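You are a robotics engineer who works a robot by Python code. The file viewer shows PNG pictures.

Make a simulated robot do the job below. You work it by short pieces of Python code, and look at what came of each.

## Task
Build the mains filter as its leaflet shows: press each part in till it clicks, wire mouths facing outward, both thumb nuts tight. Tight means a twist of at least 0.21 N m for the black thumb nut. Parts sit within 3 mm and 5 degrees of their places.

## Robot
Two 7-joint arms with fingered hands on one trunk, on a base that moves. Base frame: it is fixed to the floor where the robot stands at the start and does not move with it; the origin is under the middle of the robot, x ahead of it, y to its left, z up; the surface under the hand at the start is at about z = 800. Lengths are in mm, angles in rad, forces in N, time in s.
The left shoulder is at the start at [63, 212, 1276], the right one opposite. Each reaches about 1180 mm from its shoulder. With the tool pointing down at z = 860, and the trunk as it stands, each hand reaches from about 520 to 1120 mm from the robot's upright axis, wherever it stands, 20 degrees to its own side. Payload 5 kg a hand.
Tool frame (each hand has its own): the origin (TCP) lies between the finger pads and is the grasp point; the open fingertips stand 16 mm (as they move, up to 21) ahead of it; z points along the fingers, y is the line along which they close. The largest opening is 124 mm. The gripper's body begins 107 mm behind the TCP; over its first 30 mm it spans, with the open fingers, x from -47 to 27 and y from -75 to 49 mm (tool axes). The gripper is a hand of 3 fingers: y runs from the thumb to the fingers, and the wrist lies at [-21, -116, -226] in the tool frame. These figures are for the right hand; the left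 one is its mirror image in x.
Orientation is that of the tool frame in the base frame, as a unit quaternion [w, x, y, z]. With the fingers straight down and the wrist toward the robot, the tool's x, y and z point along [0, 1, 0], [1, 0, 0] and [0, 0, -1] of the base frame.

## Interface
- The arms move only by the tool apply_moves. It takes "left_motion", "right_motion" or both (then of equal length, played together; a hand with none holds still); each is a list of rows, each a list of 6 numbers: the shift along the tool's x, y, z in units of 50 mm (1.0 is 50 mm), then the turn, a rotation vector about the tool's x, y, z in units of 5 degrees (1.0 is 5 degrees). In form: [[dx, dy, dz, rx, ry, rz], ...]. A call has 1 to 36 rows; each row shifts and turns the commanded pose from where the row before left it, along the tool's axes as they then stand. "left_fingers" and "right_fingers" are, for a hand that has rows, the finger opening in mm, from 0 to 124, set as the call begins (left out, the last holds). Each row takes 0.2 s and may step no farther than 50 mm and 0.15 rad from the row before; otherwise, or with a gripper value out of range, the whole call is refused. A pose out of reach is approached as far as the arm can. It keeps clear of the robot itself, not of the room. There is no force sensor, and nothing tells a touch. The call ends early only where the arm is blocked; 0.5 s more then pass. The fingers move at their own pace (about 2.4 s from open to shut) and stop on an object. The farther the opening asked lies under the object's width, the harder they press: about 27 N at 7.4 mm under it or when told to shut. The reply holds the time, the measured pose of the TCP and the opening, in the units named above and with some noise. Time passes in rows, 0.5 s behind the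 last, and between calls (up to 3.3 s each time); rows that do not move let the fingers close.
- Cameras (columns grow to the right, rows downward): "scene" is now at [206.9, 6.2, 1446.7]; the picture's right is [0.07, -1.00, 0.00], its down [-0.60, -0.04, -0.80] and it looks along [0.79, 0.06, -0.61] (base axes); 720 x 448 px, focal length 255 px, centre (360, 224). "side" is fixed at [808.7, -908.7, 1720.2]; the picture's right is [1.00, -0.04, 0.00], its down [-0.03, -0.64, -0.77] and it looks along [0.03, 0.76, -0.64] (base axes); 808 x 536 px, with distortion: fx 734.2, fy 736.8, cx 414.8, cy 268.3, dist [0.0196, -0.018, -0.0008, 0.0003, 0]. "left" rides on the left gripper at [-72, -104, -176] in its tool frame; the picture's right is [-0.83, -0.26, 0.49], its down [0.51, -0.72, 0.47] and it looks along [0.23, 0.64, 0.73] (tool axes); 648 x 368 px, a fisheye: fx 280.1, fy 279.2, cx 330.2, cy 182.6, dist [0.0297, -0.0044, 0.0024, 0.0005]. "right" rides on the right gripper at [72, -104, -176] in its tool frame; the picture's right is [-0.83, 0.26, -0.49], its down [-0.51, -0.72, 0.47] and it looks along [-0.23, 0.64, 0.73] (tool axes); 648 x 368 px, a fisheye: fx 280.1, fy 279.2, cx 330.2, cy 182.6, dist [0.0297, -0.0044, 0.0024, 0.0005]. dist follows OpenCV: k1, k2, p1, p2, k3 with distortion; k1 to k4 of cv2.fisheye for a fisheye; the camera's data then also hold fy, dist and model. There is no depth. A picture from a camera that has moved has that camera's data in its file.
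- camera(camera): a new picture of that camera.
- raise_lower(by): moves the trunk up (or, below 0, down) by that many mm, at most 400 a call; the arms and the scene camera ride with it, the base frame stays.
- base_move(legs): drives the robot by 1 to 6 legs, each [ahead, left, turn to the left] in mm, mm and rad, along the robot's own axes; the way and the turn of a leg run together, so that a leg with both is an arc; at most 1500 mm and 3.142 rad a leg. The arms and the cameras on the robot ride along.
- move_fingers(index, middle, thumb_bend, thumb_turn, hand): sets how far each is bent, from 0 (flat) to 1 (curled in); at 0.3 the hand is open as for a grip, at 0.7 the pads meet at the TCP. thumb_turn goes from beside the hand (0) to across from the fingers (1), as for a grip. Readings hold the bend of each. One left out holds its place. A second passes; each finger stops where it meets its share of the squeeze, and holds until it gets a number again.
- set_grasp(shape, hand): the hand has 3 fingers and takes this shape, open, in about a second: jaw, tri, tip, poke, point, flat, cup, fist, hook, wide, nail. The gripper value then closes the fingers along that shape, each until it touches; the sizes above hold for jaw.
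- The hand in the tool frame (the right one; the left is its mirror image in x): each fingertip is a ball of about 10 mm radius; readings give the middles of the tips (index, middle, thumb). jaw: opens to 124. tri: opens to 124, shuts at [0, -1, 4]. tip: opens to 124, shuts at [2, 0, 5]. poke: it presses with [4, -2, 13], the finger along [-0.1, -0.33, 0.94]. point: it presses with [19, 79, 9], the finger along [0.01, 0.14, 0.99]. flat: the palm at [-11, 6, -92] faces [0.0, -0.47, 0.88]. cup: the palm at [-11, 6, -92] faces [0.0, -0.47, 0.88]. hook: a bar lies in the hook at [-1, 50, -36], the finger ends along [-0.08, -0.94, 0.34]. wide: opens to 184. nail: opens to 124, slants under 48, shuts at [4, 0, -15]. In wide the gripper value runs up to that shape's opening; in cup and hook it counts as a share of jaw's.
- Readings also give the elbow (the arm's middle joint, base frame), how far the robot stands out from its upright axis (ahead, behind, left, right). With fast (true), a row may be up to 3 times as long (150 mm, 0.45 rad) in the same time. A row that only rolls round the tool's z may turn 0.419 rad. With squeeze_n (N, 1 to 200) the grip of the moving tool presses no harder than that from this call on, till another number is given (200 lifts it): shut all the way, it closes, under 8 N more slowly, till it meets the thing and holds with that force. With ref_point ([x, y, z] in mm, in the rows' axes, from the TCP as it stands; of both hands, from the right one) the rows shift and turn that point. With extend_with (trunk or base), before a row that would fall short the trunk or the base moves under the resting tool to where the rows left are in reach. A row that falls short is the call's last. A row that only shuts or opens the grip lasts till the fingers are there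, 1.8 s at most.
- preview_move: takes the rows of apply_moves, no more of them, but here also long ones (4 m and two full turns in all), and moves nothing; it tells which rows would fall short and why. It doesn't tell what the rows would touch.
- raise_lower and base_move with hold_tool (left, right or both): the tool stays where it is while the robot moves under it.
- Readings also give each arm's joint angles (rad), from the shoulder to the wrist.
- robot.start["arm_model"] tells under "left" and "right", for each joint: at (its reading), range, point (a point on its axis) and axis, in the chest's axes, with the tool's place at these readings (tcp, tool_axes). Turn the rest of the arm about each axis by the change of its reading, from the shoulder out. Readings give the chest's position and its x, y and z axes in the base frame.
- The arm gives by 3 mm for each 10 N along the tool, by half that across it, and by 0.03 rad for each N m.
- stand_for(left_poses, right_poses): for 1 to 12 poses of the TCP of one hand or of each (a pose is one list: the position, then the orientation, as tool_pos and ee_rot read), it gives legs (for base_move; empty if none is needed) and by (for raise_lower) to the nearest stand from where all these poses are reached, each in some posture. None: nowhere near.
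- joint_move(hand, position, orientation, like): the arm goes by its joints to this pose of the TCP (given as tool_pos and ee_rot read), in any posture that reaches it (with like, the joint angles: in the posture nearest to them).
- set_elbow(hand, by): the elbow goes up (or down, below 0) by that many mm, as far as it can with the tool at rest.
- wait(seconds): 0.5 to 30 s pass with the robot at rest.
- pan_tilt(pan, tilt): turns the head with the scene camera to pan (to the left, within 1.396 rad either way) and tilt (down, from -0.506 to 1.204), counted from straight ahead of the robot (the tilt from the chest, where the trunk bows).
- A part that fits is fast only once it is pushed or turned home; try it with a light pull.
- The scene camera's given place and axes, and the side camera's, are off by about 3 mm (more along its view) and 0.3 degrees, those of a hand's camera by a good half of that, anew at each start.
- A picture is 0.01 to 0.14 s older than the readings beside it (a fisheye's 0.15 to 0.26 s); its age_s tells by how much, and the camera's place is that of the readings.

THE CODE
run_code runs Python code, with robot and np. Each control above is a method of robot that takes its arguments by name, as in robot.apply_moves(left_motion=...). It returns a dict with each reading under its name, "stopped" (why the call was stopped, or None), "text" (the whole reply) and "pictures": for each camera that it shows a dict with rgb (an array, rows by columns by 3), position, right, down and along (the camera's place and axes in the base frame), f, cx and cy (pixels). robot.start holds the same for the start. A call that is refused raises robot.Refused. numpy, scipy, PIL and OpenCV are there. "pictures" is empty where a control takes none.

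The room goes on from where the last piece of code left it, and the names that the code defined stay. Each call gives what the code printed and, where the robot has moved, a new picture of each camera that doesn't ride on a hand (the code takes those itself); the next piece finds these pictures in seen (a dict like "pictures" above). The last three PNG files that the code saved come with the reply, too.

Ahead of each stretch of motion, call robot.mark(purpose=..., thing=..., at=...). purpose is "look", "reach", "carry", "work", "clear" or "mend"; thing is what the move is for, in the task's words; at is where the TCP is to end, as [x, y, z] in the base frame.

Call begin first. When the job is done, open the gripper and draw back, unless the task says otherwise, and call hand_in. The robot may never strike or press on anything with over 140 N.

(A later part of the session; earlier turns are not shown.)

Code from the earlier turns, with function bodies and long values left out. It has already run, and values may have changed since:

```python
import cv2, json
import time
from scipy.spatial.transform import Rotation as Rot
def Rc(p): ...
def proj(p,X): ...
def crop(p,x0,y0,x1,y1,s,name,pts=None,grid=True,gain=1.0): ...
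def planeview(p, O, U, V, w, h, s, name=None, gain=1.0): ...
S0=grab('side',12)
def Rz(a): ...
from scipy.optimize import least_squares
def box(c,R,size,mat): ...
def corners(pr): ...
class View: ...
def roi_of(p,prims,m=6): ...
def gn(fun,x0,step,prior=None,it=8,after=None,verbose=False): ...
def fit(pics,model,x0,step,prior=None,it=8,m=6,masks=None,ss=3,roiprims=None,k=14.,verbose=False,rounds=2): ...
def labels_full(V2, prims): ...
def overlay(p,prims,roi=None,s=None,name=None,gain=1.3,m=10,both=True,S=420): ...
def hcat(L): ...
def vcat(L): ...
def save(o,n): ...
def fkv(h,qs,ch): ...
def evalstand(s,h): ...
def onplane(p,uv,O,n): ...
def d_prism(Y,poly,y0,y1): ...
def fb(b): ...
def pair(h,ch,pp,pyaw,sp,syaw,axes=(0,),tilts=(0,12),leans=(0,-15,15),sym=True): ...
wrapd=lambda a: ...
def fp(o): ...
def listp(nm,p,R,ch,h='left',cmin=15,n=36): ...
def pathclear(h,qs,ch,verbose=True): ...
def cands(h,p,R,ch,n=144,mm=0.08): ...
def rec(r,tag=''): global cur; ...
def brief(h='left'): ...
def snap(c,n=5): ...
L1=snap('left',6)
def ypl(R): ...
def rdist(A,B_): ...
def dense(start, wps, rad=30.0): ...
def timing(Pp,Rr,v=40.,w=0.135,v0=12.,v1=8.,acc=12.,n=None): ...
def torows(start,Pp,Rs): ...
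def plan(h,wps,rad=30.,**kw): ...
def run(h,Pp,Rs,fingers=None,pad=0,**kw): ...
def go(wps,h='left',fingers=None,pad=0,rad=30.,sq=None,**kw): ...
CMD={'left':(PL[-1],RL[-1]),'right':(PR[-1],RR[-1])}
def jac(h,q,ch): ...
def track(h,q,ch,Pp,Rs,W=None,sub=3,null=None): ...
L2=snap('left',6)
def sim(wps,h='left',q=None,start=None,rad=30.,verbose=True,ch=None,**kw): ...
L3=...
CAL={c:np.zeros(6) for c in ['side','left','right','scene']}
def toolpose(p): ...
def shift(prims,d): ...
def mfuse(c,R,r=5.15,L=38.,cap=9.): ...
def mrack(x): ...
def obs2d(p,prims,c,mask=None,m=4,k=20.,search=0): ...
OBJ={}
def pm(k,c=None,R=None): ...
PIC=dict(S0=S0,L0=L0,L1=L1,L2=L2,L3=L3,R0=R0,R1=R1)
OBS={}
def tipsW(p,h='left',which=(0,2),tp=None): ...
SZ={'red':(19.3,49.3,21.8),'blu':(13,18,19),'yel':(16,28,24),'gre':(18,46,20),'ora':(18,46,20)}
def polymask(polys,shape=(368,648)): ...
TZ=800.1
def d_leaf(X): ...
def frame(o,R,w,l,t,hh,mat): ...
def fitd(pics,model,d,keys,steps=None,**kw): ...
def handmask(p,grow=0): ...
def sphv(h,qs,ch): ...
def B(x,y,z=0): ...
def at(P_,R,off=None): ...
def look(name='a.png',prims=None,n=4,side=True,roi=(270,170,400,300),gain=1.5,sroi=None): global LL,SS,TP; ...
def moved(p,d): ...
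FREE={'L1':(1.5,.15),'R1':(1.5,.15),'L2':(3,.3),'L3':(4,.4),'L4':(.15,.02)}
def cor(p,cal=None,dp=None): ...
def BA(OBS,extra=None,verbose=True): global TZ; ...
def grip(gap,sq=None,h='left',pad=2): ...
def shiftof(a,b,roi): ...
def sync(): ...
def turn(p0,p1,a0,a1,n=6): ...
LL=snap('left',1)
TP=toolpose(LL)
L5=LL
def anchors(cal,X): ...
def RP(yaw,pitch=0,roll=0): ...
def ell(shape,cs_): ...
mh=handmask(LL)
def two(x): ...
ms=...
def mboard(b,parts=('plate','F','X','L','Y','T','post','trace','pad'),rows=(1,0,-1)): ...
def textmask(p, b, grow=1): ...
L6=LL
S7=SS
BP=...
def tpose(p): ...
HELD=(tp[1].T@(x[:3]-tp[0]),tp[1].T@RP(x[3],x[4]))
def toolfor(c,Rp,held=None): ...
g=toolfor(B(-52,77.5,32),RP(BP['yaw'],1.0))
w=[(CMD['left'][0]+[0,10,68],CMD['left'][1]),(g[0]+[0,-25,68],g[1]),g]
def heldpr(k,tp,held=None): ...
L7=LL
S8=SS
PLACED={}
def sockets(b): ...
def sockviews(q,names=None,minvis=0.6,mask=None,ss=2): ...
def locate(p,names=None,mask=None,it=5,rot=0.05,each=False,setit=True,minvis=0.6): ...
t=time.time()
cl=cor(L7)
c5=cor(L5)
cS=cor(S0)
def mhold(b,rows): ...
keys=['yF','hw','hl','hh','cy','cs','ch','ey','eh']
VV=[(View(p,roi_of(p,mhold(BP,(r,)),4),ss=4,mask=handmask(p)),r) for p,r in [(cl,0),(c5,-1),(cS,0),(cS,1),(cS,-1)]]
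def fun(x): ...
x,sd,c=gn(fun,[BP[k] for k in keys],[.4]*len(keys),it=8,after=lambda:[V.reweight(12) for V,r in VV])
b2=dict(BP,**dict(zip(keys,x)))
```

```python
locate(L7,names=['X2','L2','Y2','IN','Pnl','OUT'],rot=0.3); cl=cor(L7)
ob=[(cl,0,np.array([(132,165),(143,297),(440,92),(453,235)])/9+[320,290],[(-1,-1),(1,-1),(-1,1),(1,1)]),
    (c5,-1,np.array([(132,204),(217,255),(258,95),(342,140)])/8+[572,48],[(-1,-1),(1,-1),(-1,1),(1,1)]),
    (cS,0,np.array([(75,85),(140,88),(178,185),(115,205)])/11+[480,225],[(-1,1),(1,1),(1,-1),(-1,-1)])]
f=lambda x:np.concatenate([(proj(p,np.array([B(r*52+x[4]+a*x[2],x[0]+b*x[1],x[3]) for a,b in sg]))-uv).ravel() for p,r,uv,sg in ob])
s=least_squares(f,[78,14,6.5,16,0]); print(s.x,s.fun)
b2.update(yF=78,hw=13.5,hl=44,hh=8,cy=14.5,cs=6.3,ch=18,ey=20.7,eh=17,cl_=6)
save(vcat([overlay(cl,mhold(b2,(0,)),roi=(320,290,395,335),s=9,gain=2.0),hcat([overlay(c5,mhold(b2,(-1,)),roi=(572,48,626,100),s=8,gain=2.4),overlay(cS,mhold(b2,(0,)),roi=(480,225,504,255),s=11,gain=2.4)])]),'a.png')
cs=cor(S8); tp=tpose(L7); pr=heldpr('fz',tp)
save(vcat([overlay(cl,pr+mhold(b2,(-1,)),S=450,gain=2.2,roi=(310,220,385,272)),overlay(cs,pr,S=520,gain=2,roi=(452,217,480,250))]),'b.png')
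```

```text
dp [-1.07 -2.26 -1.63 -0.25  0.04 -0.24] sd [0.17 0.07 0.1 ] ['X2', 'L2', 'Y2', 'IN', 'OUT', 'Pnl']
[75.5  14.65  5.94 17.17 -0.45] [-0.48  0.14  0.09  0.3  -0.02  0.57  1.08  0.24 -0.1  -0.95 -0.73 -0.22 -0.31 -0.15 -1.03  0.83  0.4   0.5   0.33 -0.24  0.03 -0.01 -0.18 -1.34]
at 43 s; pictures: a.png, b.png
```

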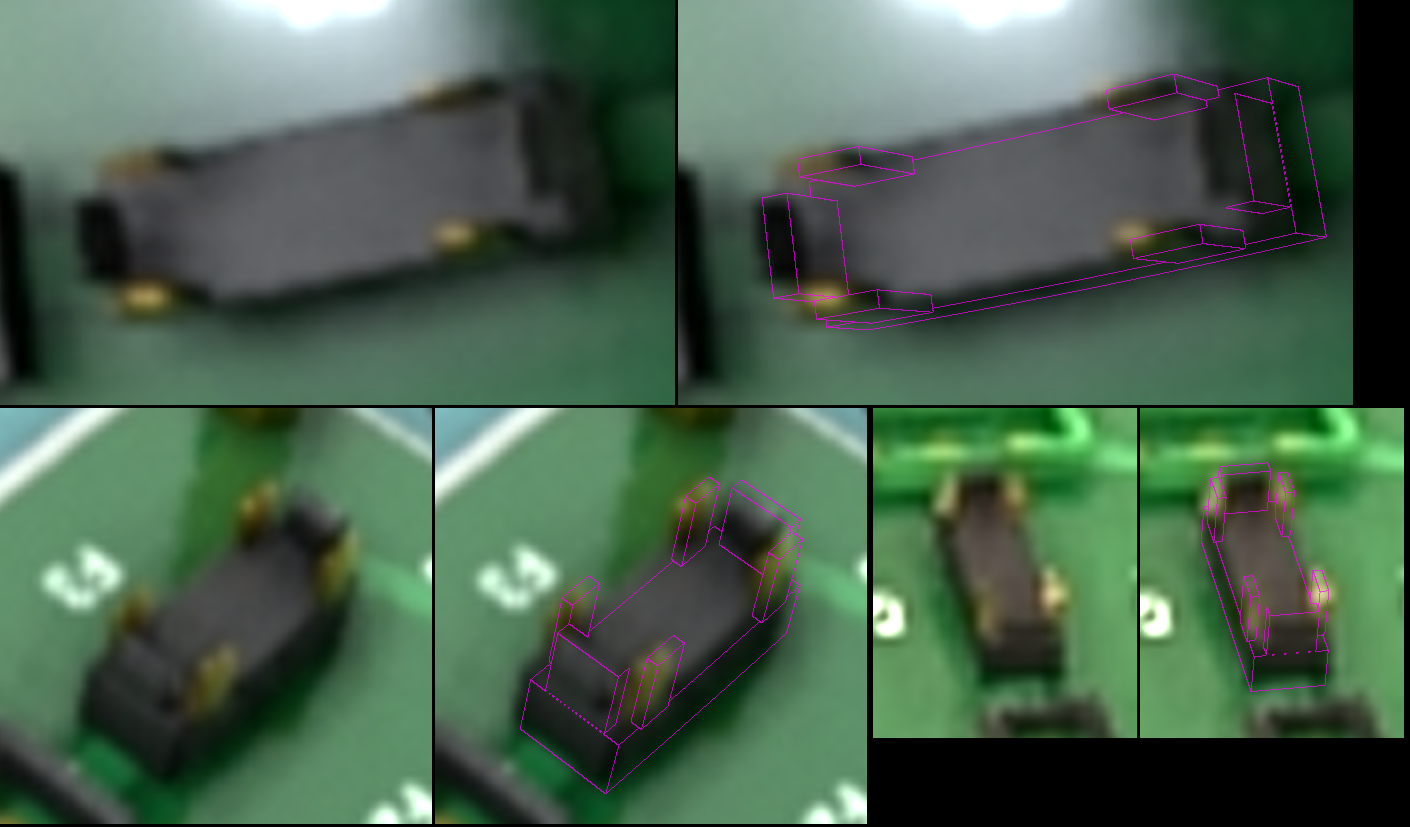

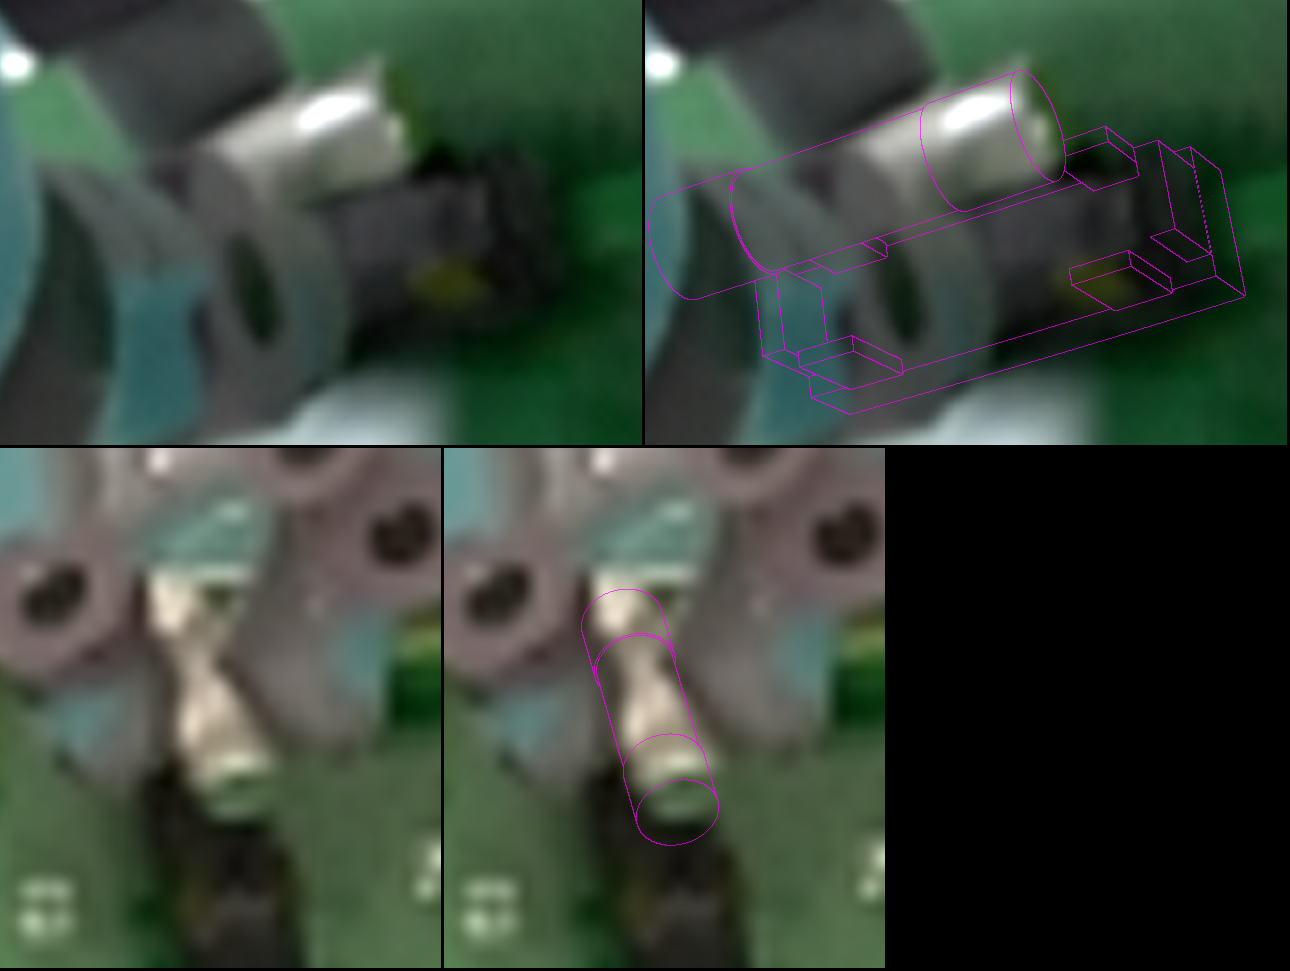

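```python
BP.update(yF=77.,hw=13.5,hl=44,hh=8,cy=14.5,cs=6.1,ch=18,ey=20.7,eh=16,cl_=6,ft=3.,gap=0.3,gT=0.3,fh=8,yX=24,yL=-28,yY=-78,yT=123,pitch=52,Lw=24,Ll=38)
def bview(p,x0,x1,y0,y1,s,z=0,gain=1.0):
    R=Rz(BP['yaw']); return planeview(p,B(x1,y1,z),-R[:,1],-R[:,0],y1-y0,x1-x0,s,None,gain)
L7.pop('dp'); L6.pop('dp')
save(vcat([hcat([bview(cor(p),-95,95,-145,145,2.4,gain=1.6) for p in (L5,L7)]),hcat([bview(cor(p),-95,95,-145,145,2.4,gain=1.6) for p in (S0,L1)])]),'a.png')
```

```text
at 43 s; pictures: a.png
```

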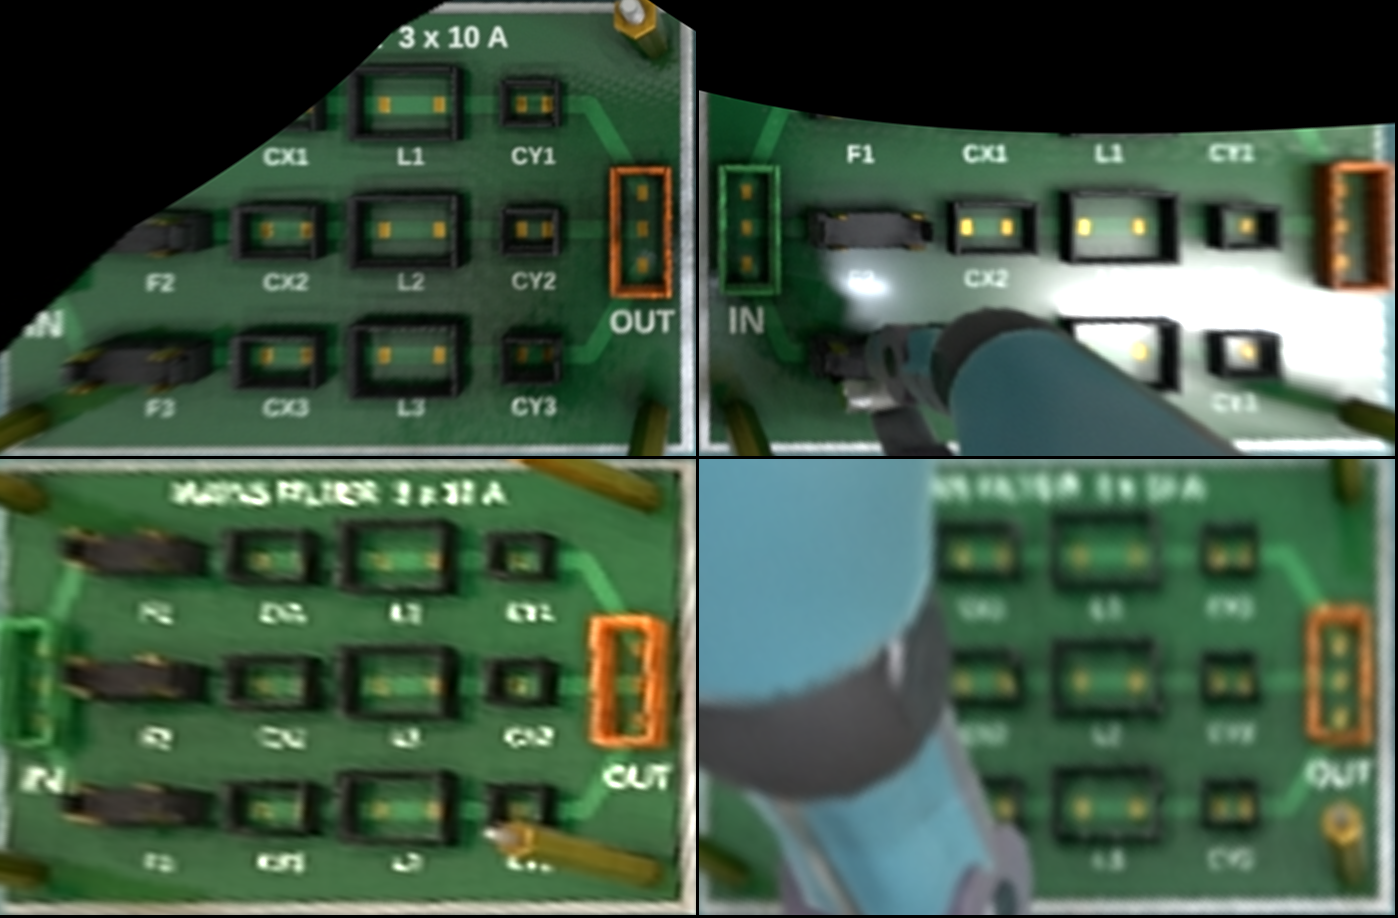

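```python
LM={}
for r,xr_ in ((1,52),(2,0),(3,-52)):
    for k,y,w in (('F',77.5,6),('CX',25.5,10),('L',-26.5,6),('CY',-77.5,10)): LM['t%s%d'%(k,r)]=[xr_-22.,y,3.8,w,'t']
    for k,y,pd in (('X',25,8.3),('L',-27,11.6),('Y',-78,5.4)):
        for s,n in ((1,'a'),(-1,'b')): LM['p%s%d%s'%(k,r,n)]=[xr_+0.,y+s*pd,3,2.2,'p']
for s,n,w in ((1,'IN',7.5),(-1,'OUT',13.5)):
    LM['t'+n]=[-39.,s*123.5,4.6,w,'t']
    for j in (-1,0,1): LM['p%s%d'%(n,j+1)]=[15.*j,s*123.5,3,2.2,'p']
def hits(p,prims,X):
    class V: pass
    V.p=p; d=X-p['position']; d/=np.linalg.norm(d,axis=1)[:,None]; V.dc=(d@Rc(p).T)[None].astype(np.float32)
    return labels_full(V,prims)[0]>0
def occl(): return mboard(BP,('F','X','L','Y','T','post'))+sum(PLACED.values(),[])
def marks(p,extra=[],mask=None,dbg=None):
    q=cor(p); m=handmask(p,1); m=m if mask is None else m*mask; H,W=m.shape; out={}; s=3.; R=Rz(BP['yaw']); oc=occl()+extra
    names=list(LM); g=np.array([[i,j] for i in(-1,0,1) for j in(-1,-.5,0,.5,1)])
    X=np.array([[B(LM[n][0]+a*(LM[n][2]+.6),LM[n][1]+b*(LM[n][3]+.6),0.1) for a,b in g] for n in names])
    hid=hits(q,oc,X.reshape(-1,3)).reshape(len(names),-1).any(1); UV=proj(q,X.reshape(-1,3)).reshape(len(names),-1,2)
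    for n,h_,uv,XX in zip(names,hid,UV,X):
        x,y,hx,hy,ty=LM[n]
        if h_ or (XX[0]-q['position'])@q['along']<=0 or uv.min()<3 or uv[:,0].max()>W-4 or uv[:,1].max()>H-4 or not m[uv[:,1].round().astype(int),uv[:,0].round().astype(int)].all(): continue
        res=np.linalg.norm(XX[7]-q['position'])/q['f']; mg=1.0+1.3*res
        if ty=='p' and res>1.45: continue
        E=4; a=bview(q,x-hx-mg-E,x+hx+mg+E,y-hy-mg-E,y+hy+mg+E,s).astype(float)
        ii,jj=np.mgrid[:a.shape[0],:a.shape[1]]; xx=x+hx+mg+E-ii/s; yy=y+hy+mg+E-jj/s
        F=(a[...,0]+a[...,2])/2 if ty=='t' else a[...,0]-a[...,2]*0.9
        cx,cy=x,y; ok=True
        for it in range(6):
            win=np.clip(hx+mg-np.abs(xx-cx),0,1)*np.clip(hy+mg-np.abs(yy-cy),0,1); ring=(win>0)&(win<1)
            A=np.c_[np.ones(ring.sum()),xx[ring]-cx,yy[ring]-cy]; w=np.ones(len(A))
            for k in range(3):
                co=np.linalg.lstsq(A*w[:,None],F[ring]*w,rcond=None)[0]; e=F[ring]-A@co; w=1/np.sqrt(1+(e/4)**2)
            G=F-(co[0]+co[1]*(xx-cx)+co[2]*(yy-cy)); pk=np.percentile(G[win>0.5],96)
            Wt=np.clip(G-0.25*pk,0,None)*win
            if pk<12 or Wt.sum()<=0: ok=False; break
            cx,cy=(Wt*xx).sum()/Wt.sum(),(Wt*yy).sum()/Wt.sum()
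        if not ok or np.hypot(cx-x,cy-y)>E or np.std(e)>0.22*pk or co[0]>150 or (ty=='p' and a[win>0.5].max()>253): continue
        out[n]=(proj(q,B(cx,cy,0))[0],np.array([cx-x,cy-y]),res)
    return out
MK={}
for n,p in dict(S0=S0,L1=L1,L2=L2,L3=L3,L5=L5,L6=L6,L7=L7).items():
    PIC[n]=p; MK[n]=marks(p); D=np.array([v[1] for v in MK[n].values()]); print(n,len(D),D.mean(0),D.std(0))
    if n in('L5','L7'): print('   ',' '.join('%s(%.1f,%.1f)'%(k,*v[1]) for k,v in MK[n].items()))
```

```text
S0 11 [1.03 2.32] [0.35 0.59]
L1 5 [2.63 0.82] [0.67 0.97]
L2 4 [1.72 1.47] [0.16 0.35]
L3 5 [1.22 1.06] [0.21 0.75]
L5 22 [-0.34  0.66] [0.38 0.52]
    tL1(-0.5,0.9) tCY1(0.3,0.8) pL1a(-0.5,0.4) pL1b(-0.4,0.7) pY1a(-0.5,0.4) tF2(-0.3,1.1) tCX2(-0.3,0.5) tCY2(0.4,-0.6) pX2a(-0.6,0.6) pL2a(-0.6,0.3) pL2b(-0.5,0.7) pY2a(-0.3,0.4) tF3(-0.5,1.1) tCX3(-0.7,0.4) tCY3(0.1,0.0) pX3a(-1.2,0.5) pL3a(-0.7,0.3) pL3b(-0.7,0.7) tOUT(0.4,2.3) pOUT0(-0.2,0.9) pOUT1(-0.2,0.9) pOUT2(-0.1,1.0)
L6 23 [0.98 1.05] [0.37 0.51]
L7 12 [0.86 0.97] [0.37 0.7 ]
    tF1(1.2,0.9) tCX1(1.1,0.6) tL1(0.8,0.9) tCY1(1.7,1.0) pX2b(0.5,0.1) pL2b(0.8,0.6) pY2b(1.1,0.4) pY3b(0.8,-0.2) tIN(0.9,1.9) pIN0(0.5,1.7) pIN1(0.4,1.9) pIN2(0.5,1.9)
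at 43 s; pictures: none, as the robot has not moved
```

```python
COL=dict(yX=25.,yL=-27.,yY=-78.,yT=123.5,dX=8.3,dL=11.6,dY=5.4,dT=15.,pitch=52.)
def lmpos(n,col,tx):
    if n[0]=='t': return tx[n]
    if n[1:3]=='IN': return (int(n[-1])-1)*col['dT'],col['yT']
    if n[1:4]=='OUT': return (int(n[-1])-1)*col['dT'],-col['yT']
    return (2-int(n[2]))*col['pitch'],col['y'+n[1]]+(1 if n[3]=='a' else -1)*col['d'+n[1]]
FREE.update(L4=(.7,.05),L5=(.7,.05),L6=(1.,.1),L7=(.7,.05),L0=(.7,.05),R0=(.7,.05))
def BA2(extra=None,verbose=True):
    global TZ
    ks=sorted({k for _,k in OBS}); cams=['side','left','right']; pns=sorted({a for a,_ in OBS}|set(MK)); fr=[a for a in pns if a in FREE]
    flat=[k for k in ks if k[:3] in SZ or k[:3]=='nut']; hz={k:(SZ[k[:3]][2]/2 if k[:3] in SZ else 5.5) for k in flat}
    tn=[n for n in LM if n[0]=='t']; ck=list(COL); t0=np.array([LM[n][:2] for n in tn]).ravel()
    x0=np.r_[np.concatenate([CAL[c] for c in cams]),TZ,np.concatenate([OBJ[k]['c'] for k in ks]),np.zeros(6*len(fr)),[BP[k] for k in('x','y','z','yaw')],[COL[k] for k in ck],t0]
    n0=19+3*len(ks); n1=n0+6*len(fr); n2=n1+4+len(ck)
    def f(x,rep=False):
        cal={c:x[6*i:6*i+6] for i,c in enumerate(cams)}; X={k:x[19+3*i:22+3*i] for i,k in enumerate(ks)}; r=[]; out={}
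        dp={a:x[n0+6*i:n0+6*i+6] for i,a in enumerate(fr)}; col=dict(zip(ck,x[n1+4:n2])); tx=dict(zip(tn,x[n2:].reshape(-1,2))); R=Rz(x[n1+3])
        for pn in pns:
            q=cor(PIC[pn],cal,dp.get(pn,np.zeros(6))); kk=[k for a,k in OBS if a==pn]; s_=''
            if kk:
                e=proj(q,np.array([X[k] for k in kk]))-np.array([OBS[pn,k] for k in kk]); r.append(e.ravel()/0.2); s_='obj rms %.2f'%e.std()
            if MK.get(pn):
                nn=list(MK[pn]); Xb=np.array([[*lmpos(n,col,tx),0] for n in nn])@R.T+x[n1:n1+3]
                e=proj(q,Xb)-np.array([MK[pn][n][0] for n in nn]); r.append(e.ravel()/0.25); s_+=' lm rms %.2f mean %s'%(e.std(),e.mean(0))
            out[pn]=s_+(' dp '+str(dp[pn]) if pn in dp else '')
        if rep: return out,dp,col,tx
        for a in fr: r.append(dp[a]/np.repeat(FREE[a],3))
        r.append(cal['side']/[3,3,6,.3,.3,.3]); r.append(cal['left']/[1.7,1.7,3,.25,.25,.25]); r.append(cal['right']/[1.7,1.7,3,.25,.25,.25])
        r.append([(X[k][2]-x[18]-hz[k])/0.4 for k in flat]); r.append((x[n2:]-t0)/2.); r.append([(col['pitch']-52)/.05])
        if extra: r.append(extra(cal,X))
        return np.concatenate(r)
    s=least_squares(f,x0,loss='soft_l1',f_scale=2.); x=s.x; sd=np.sqrt(np.diag(np.linalg.inv(s.jac.T@s.jac)))
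    for i,c in enumerate(cams): CAL[c]=x[6*i:6*i+6]; print(c,CAL[c],sd[6*i:6*i+6])
    TZ=x[18]; print('TZ %.2f +- %.2f cost %.1f'%(TZ,sd[18],s.cost),'board',x[n1:n1+4],sd[n1:n1+4])
    for i,k in enumerate(ks):
        OBJ[k]['c']=x[19+3*i:22+3*i]
        if k in flat: OBJ[k]['c'][2]=TZ+hz[k]
    out,dp,col,tx=f(x,True); COL.update(col); print({k:round(float(v),2) for k,v in col.items()})
    BP.update(zip(('x','y','z','yaw'),map(float,x[n1:n1+4]))); BP.update({k:float(col[k]) for k in('yX','yL','yY','yT')})
    for n in LM: LM[n][:2]=map(float,lmpos(n,col,tx))
    for a in fr: PIC[a]['dp']=dp[a]
    if verbose:
        for a,b in out.items(): print(a,b)
t=time.time(); BA2(anchors,False)
for n in MK: MK[n]=marks(PIC[n])
BA2(anchors); print(time.time()-t); print({n:np.round(LM[n][:2],1).tolist() for n in LM if n[0]=='t'})
```

```text
side [ 0.82 -0.82 -7.04  0.2  -0.24  0.01] [2.01 1.76 2.16 0.07 0.09 0.09]
left [ 0.28  1.5  -2.3   0.09 -0.23  0.12] [0.68 0.72 1.05 0.09 0.08 0.08]
right [ 1.66  0.5  -0.5   0.1  -0.2  -0.08] [1.33 1.23 1.4  0.13 0.15 0.13]
TZ 801.90 +- 1.14 cost 53.1 board [1022.16  155.39  815.49    5.2 ] [0.46 0.47 1.15 0.09]
{'yX': 23.87, 'yL': -27.84, 'yY': -78.9, 'yT': 123.73, 'dX': 8.38, 'dL': 11.36, 'dY': 5.42, 'dT': 15.04, 'pitch': 51.98}
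side [ 0.67 -0.88 -7.03  0.21 -0.24  0.02] [2.   1.76 2.14 0.07 0.08 0.09]
left [ 0.36  1.39 -2.4   0.1  -0.21  0.11] [0.67 0.72 1.05 0.09 0.08 0.08]
right [ 1.65  0.52 -0.46  0.1  -0.2  -0.08] [1.33 1.23 1.4  0.13 0.15 0.13]
TZ 801.90 +- 1.14 cost 54.1 board [1022.13  155.49  815.5     5.2 ] [0.46 0.46 1.14 0.09]
{'yX': 23.77, 'yL': -28.02, 'yY': -79.09, 'yT': 123.88, 'dX': 8.29, 'dL': 11.37, 'dY': 5.43, 'dT': 15.05, 'pitch': 51.98}
L0 obj rms 0.06 dp [ 0.05 -0.11  0.19 -0.   -0.   -0.04]
L1 obj rms 0.14 lm rms 0.19 mean [0.11 0.13] dp [ 0.81 -0.02  0.02 -0.05 -0.04  0.  ]
L2 obj rms 0.14 lm rms 0.09 mean [0.05 0.01] dp [-0.34  1.28  1.42 -0.02 -0.11  0.14]
L3 obj rms 0.08 lm rms 0.23 mean [-0.04  0.01] dp [ 0.58  0.25  0.59  0.24  0.   -0.01]
L4 obj rms 0.15 dp [-0.43  0.25 -1.69  0.01  0.01  0.03]
L5 obj rms 0.20 lm rms 0.09 mean [0.01 0.  ] dp [ 1.21  0.2   0.57  0.   -0.01 -0.01]
L6  lm rms 0.12 mean [-0.  0.] dp [-0.17  0.01  0.18 -0.01 -0.01  0.04]
L7  lm rms 0.08 mean [ 0. -0.] dp [-0.33 -0.1   0.06  0.01  0.01  0.  ]
R0 obj rms 0.11 dp [ 0.1  -0.08 -0.04 -0.    0.   -0.01]
R1 obj rms 0.13 dp [-0.52 -0.82  0.67 -0.02 -0.04  0.03]
S0 obj rms 0.12 lm rms 0.17 mean [ 0.08 -0.03]
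S6 obj rms 0.09
44.29520225524902
{'tF1': [30.6, 76.8], 'tCX1': [30.4, 24.5], 'tL1': [30.0, -27.2], 'tCY1': [30.7, -78.2], 'tF2': [-21.3, 76.5], 'tCX2': [-21.5, 24.3], 'tL2': [-22.3, -27.6], 'tCY2': [-21.2, -79.4], 'tF3': [-73.3, 76.5], 'tCX3': [-73.5, 24.0], 'tL3': [-74.2, -27.9], 'tCY3': [-73.2, -79.0], 'tIN': [-38.3, 124.1], 'tOUT': [-38.3, -122.6]}
at 43 s; pictures: none, as the robot has not moved
```

```python
BP.update(yF=76.,yX=23.9,yL=-28.,yY=-79.,yT=124.)
def locate(p,extra=[],mask=None,rot=0.06,verbose=True):
    raw=p.get('raw',p); raw.pop('dp',None); q0=cor(raw); x=np.zeros(6)
    for it in range(2):
        M=marks(raw,extra,mask); nn=list(M)
        if len(nn)<2: print('too few landmarks',nn); return None
        X=np.array([B(*LM[n][:2],0) for n in nn]); U=np.array([M[n][0] for n in nn])
        s=least_squares(lambda d:np.r_[(proj(moved(q0,d),X)-U).ravel()/0.18,d[:3]/1.0,d[3:]/rot],x,loss='soft_l1',f_scale=1.5); x=s.x; raw['dp']=x
    e=s.fun[:-6]*0.18
    if verbose: print('dp',x,'n',len(nn),'rms %.2f'%e.std(),'max %.2f'%np.abs(e).max())
    return x
def inb(c): return Rz(BP['yaw']).T@(np.array(c)-B(0,0,0))
def ang(R):
    e=Rot.from_matrix(R).as_euler('ZXY',degrees=True); return np.array([(e[0]-BP['yaw']+90)%180-90,e[1],e[2]])
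cl,cs=cor(L6),cor(S7)
x6,s_,Vs=fit([cl,cs],lambda x:mfuse(x[:3],RP(x[3],x[4])),[978,-65,846.5,-9,1],[.3,.3,.3,1,1],masks=[mh,ms],m=4,k=25,rounds=1); tp=tpose(L6); print(x6,tp[1].T@(x6[:3]-tp[0]),x6[3]-ypl(tp[1])[0]-180)
HELD=(tp[1].T@(x6[:3]-tp[0]),tp[1].T@RP(x6[3],x6[4]))
tp=tpose(L7); cl,cs=cor(L7),cor(S8); c=tp[0]+tp[1]@HELD[0]; print(inb(c),ang(tp[1]@HELD[1]))
pr=heldpr('fz',tp)
save(vcat([overlay(cl,pr+mboard(BP,('F',),(-1,)),S=450,gain=2.2,roi=(310,220,385,272)),overlay(cs,pr+mboard(BP,('F',),(-1,)),S=620,gain=2,roi=(452,217,480,256))]),'b.png')
```

```text
[978.44 -65.65 846.    -9.22   3.39] [-1.47 -2.59  6.06] -10.482582699163316
[-54.26  76.19  30.51] [ 0.25  2.71 -0.16]
at 43 s; pictures: b.png
```

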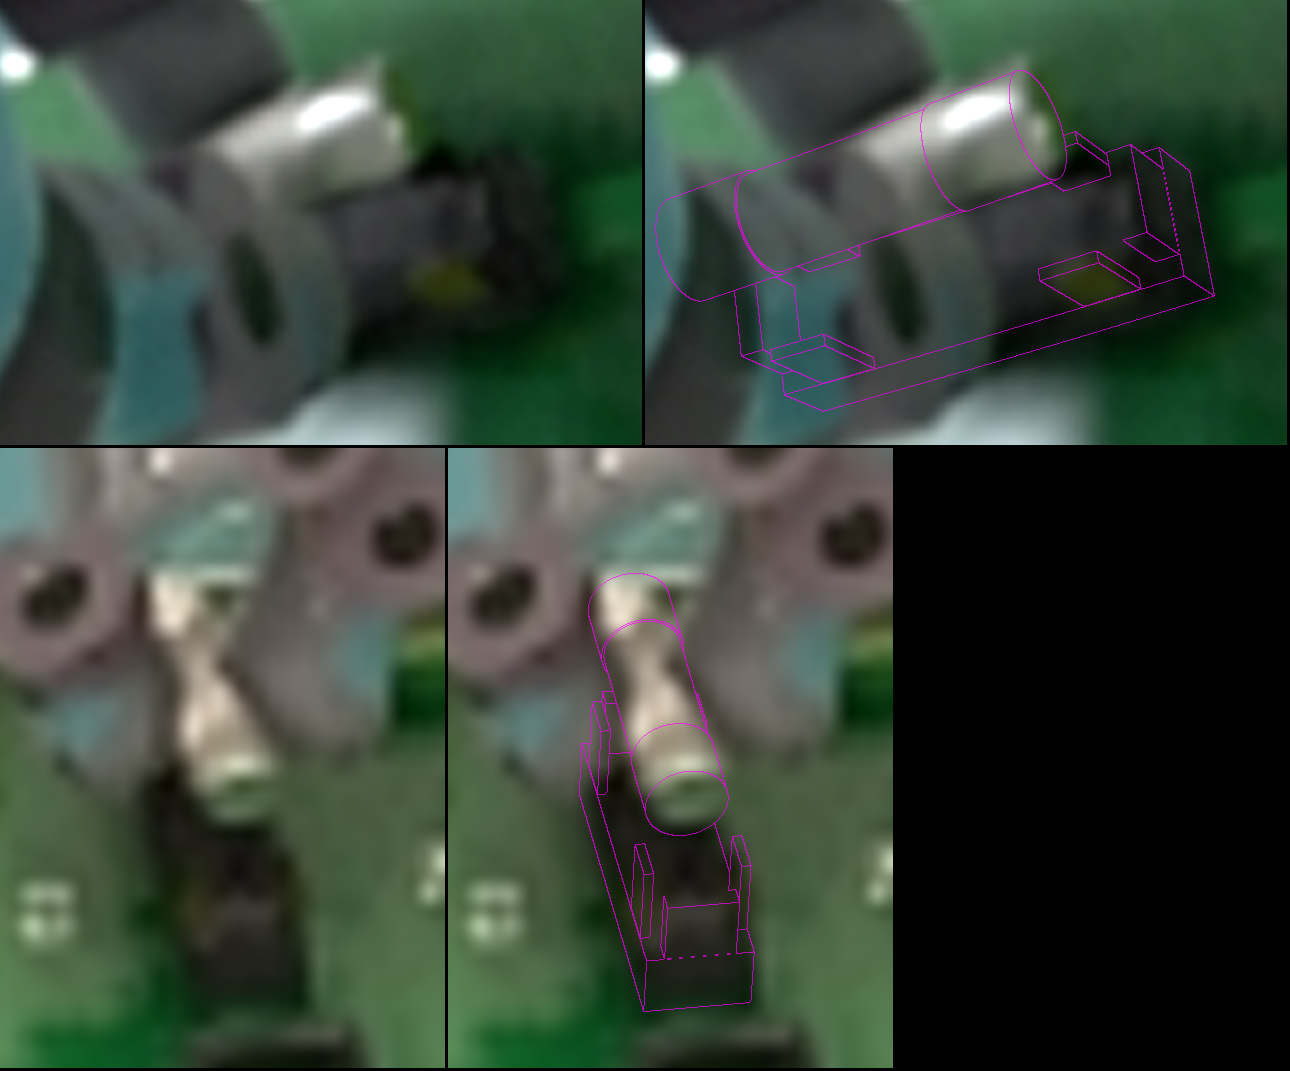

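```python
HELD=(HELD[0]+[0,0,-0.4],tp[1].T@RP(BP['yaw']+0.25,1.2)); 
def rel(target,tp):
    # the aim that takes the tool from its measured pose tp to target
    p,R=CMD['left']; Q=target[1]@tp[1].T; return (p+target[0]-tp[0],Q@R)
def state(k,tp=None):
    tp=tp or tpose(LL); c=tp[0]+tp[1]@HELD[0]; print('part in board',inb(c),'ang',ang(tp[1]@HELD[1])); return tp
g=rel(toolfor(B(-52,76,22.5),RP(BP['yaw'],0.5)),tp)
robot.mark(purpose='carry',thing='fuse',at=g[0].round(1).tolist())
go([g],n=2,pad=3); brief()
def view(k,rows=(-1,),parts=('F',),n=3,S=430,gain=2.0,m=14,name='a.png'):
    global LL,SS,TP,tp,cl,cs
    LL=snap('left',n); SS=snap('side',n); TP=toolpose(LL); locate(LL,extra=heldpr(k,TP) if k else []); tp=tpose(LL); cl,cs=cor(LL),cor(SS)
    print('tool',tp[0],ypl(tp[1]),'err',tp[0]-CMD['left'][0],ypl(tp[1])-ypl(CMD['left'][1]),'tips',cur['left_fingertips'][::2],'gap',cur['left_finger_gap'])
    hp=heldpr(k,tp) if k else []
    if k: state(k,tp)
    pr=hp+mboard(BP,parts,rows); ref=hp or pr
    save(vcat([overlay(cl,pr,roi=roi_of(cl,ref,m),S=S,gain=gain),overlay(cs,pr,roi=roi_of(cs,ref,m*0.7),S=S,gain=gain)]),name)
view('fz')
```

```text
t 44.4 stop None | left [961.0, 223.0, 843.7] gap 1.7 q [ 1.5   0.75 -1.87  1.03  2.   -1.63 -2.66] E [685.9, 314.7, 1270.7] clr 32 wrist/Bwall chest [305.4, -199.6, 1372.9]
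dp [-0.87  0.38 -0.51  0.06  0.01  0.08] n 12 rms 0.17 max 0.45
tool [961.44 222.78 843.66] [-164.07    0.97   -1.55] err [-1.12 -1.48  0.69] [0.49 0.29 0.33] tips [[-3.9, 8.4, 6.0], [-1.7, -15.1, 2.7]] gap 1.7
part in board [-51.93  74.31  22.5 ] ang [ 0.23  0.47 -0.05]
at 44 s; pictures: scene, side, a.png
```

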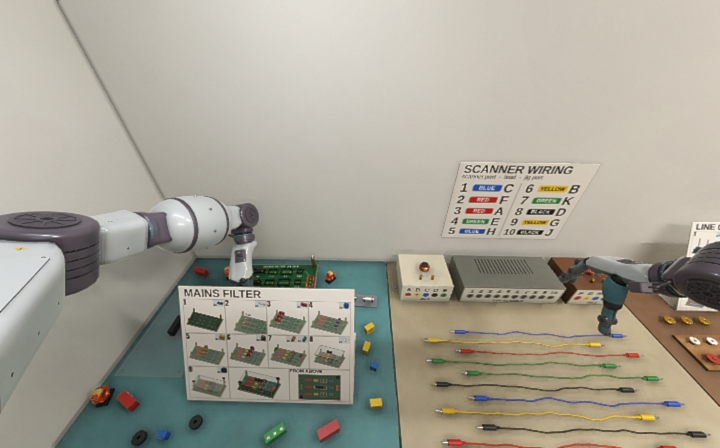

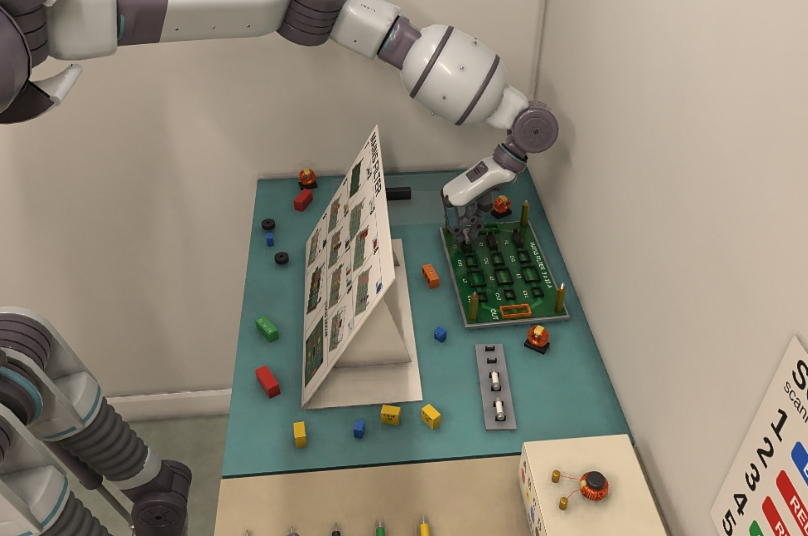

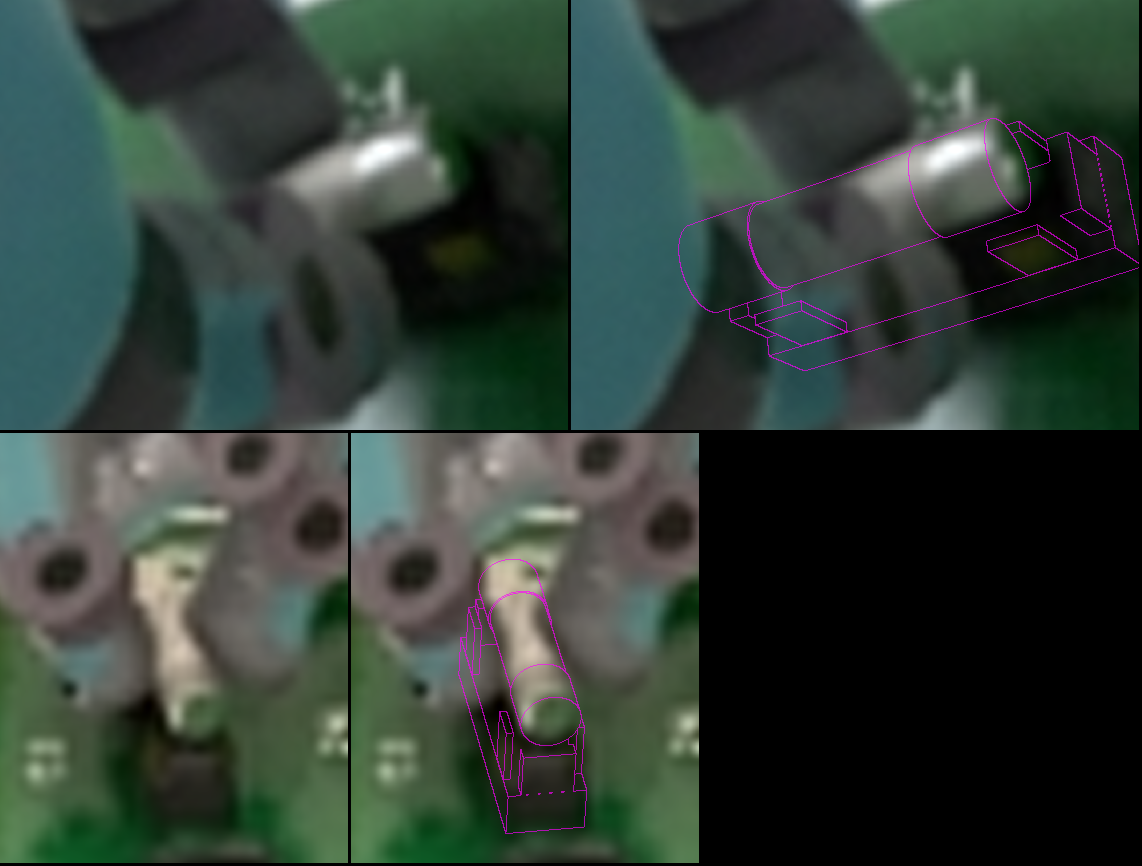

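```python
g=rel(toolfor(B(-52,76.2,22.0),RP(BP['yaw'],0.5)),tp)
robot.mark(purpose='work',thing='fuse',at=(g[0]-[0,0,9]).round(1).tolist())
Pp=np.array([g[0],g[0]-[0,0,2],g[0]-[0,0,4],g[0]-[0,0,6]]); run('left',Pp,np.array([g[1]]*4),pad=3); brief()
view('fz')
```

```text
t 45.9 stop None | left [960.0, 224.6, 839.9] gap 2.2 q [ 1.49  0.74 -1.87  1.02  1.99 -1.63 -2.68] E [685.3, 315.2, 1267.9] clr 31 wrist/Bwall chest [305.9, -199.7, 1374.2]
dp [-0.2   0.44 -0.74  0.05  0.02  0.15] n 12 rms 0.37 max 1.61
tool [960.92 225.23 840.44] [-164.62    1.03   -1.41] err [-1.41 -0.92  3.97] [0.17 0.4  0.43] tips [[-3.9, 8.4, 6.0], [-1.7, -15.1, 2.7]] gap 2.2
part in board [-52.21  76.79  19.29] ang [-0.32  0.62 -0.08]
at 46 s; pictures: scene, side, a.png
```

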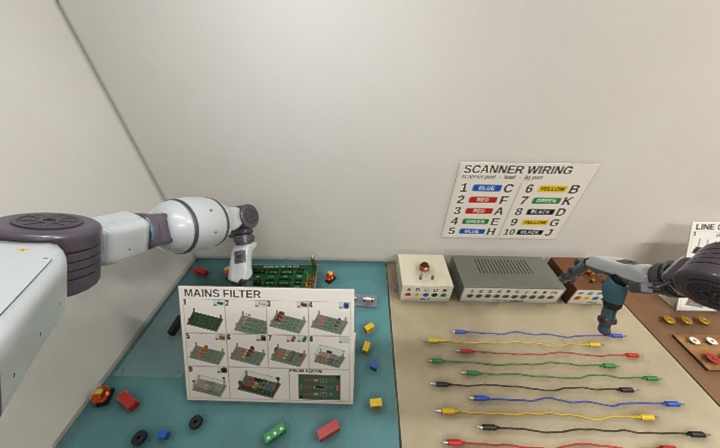

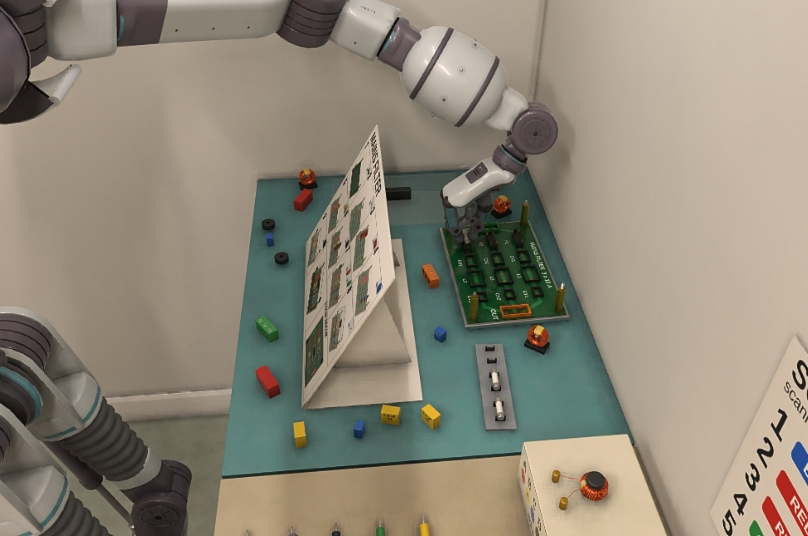

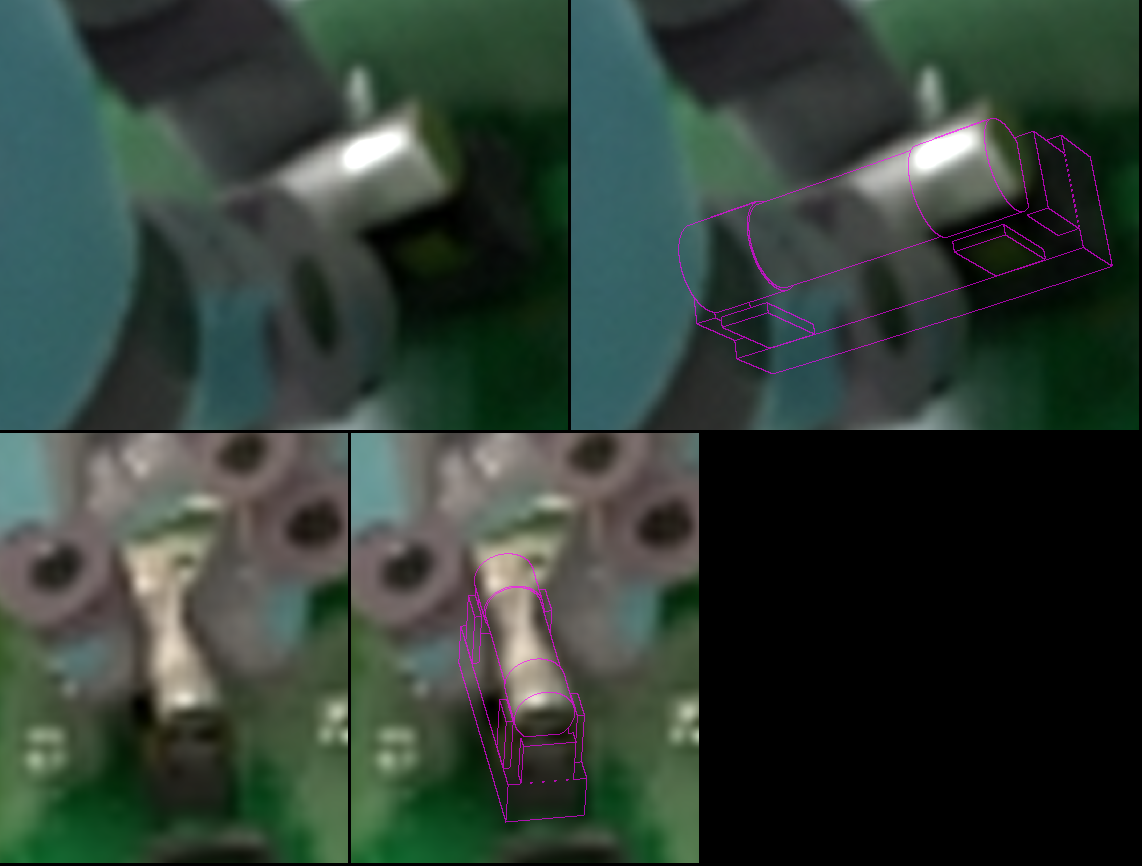

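```python
def fitheld(k,pics,masks,x0=None,step=[.3,.3,.3,1,1,0],prior=[.5,.5,.5,1.5,None,None],m=4):
    if x0 is None:
        e=Rot.from_matrix(tp[1]@HELD[1]).as_euler('ZXY',degrees=True); x0=np.r_[tp[0]+tp[1]@HELD[0],e]
    x,s_,Vs=fit(pics,lambda x:pm(k,x[:3],RP(*x[3:6])),x0,step,prior=prior,masks=masks,m=m,k=25,rounds=1)
    print('fit in board',inb(x[:3]),ang(RP(*x[3:6])),'sd',s_); return x
mh2=handmask(LL)
x=fitheld('fz',[cl],[mh2],prior=[.15,.15,.15,.5,None,None])
pr=pm('fz',x[:3],RP(*x[3:6]))
save(vcat([overlay(cl,pr,roi=(322,220,378,262),S=500,gain=2.6),overlay(cs,pr,roi=(455,222,480,254),S=560,gain=2.6)]),'a.png')
```

```text
fit in board [-52.18  76.7   19.29] [-0.2   2.84 -0.08] sd [0.11 0.13 0.14 0.42 0.82 0.  ]
at 46 s; pictures: a.png
```

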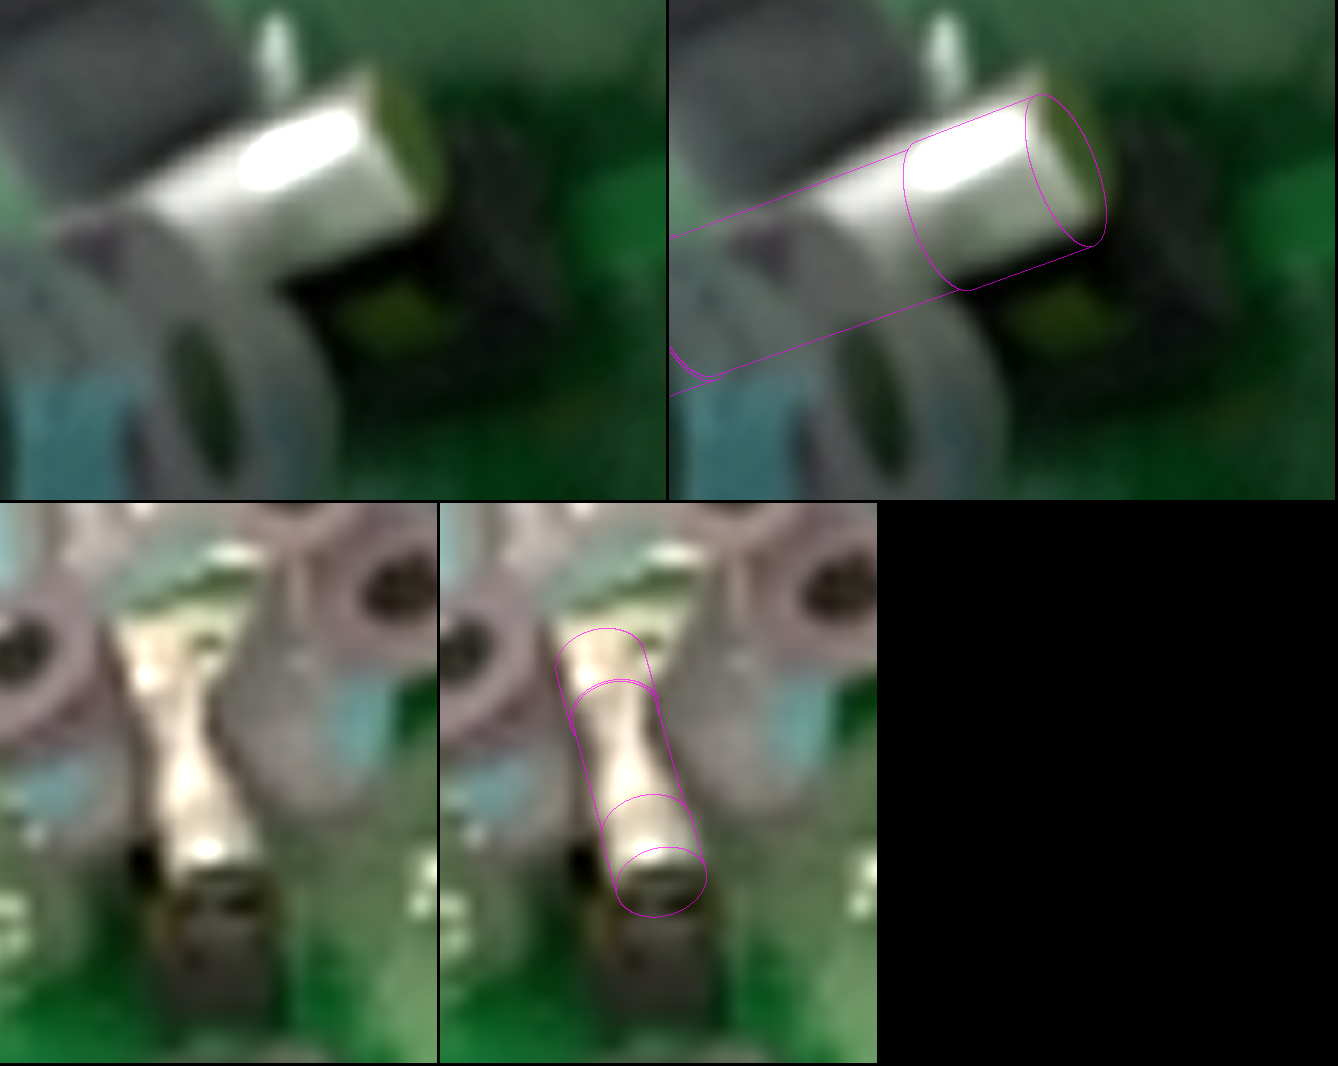

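```python
p,R=CMD['left']; ey=Rz(BP['yaw'])[:,1]; ex=Rz(BP['yaw'])[:,0]
run('left',np.array([p-ey*0.8+[0,0,1],p-ey*1.5+[0,0,0.5],p-ey*1.5-[0,0,1],p-ey*1.5-[0,0,2.5]]),np.array([R]*4),pad=3); brief()
view('fz',gain=2.4)
```

```text
t 47.4 stop None | left [961.4, 223.0, 836.3] gap 2.7 q [ 1.49  0.74 -1.86  1.02  1.99 -1.63 -2.68] E [688.2, 313.5, 1267.2] clr 30 wrist/Bwall chest [306.1, -199.7, 1374.2]
dp [-0.26  0.25 -1.01  0.11  0.    0.11] n 13 rms 0.49 max 2.33
tool [961.7  223.57 837.43] [-164.71    1.06   -1.41] err [-0.76 -1.08  3.46] [0.08 0.43 0.43] tips [[-2.6, 9.1, 6.2], [-1.0, -14.8, 4.6]] gap 2.7
part in board [-51.58  75.06  16.28] ang [-0.4   0.62 -0.11]
at 47 s; pictures: scene, side, a.png
```

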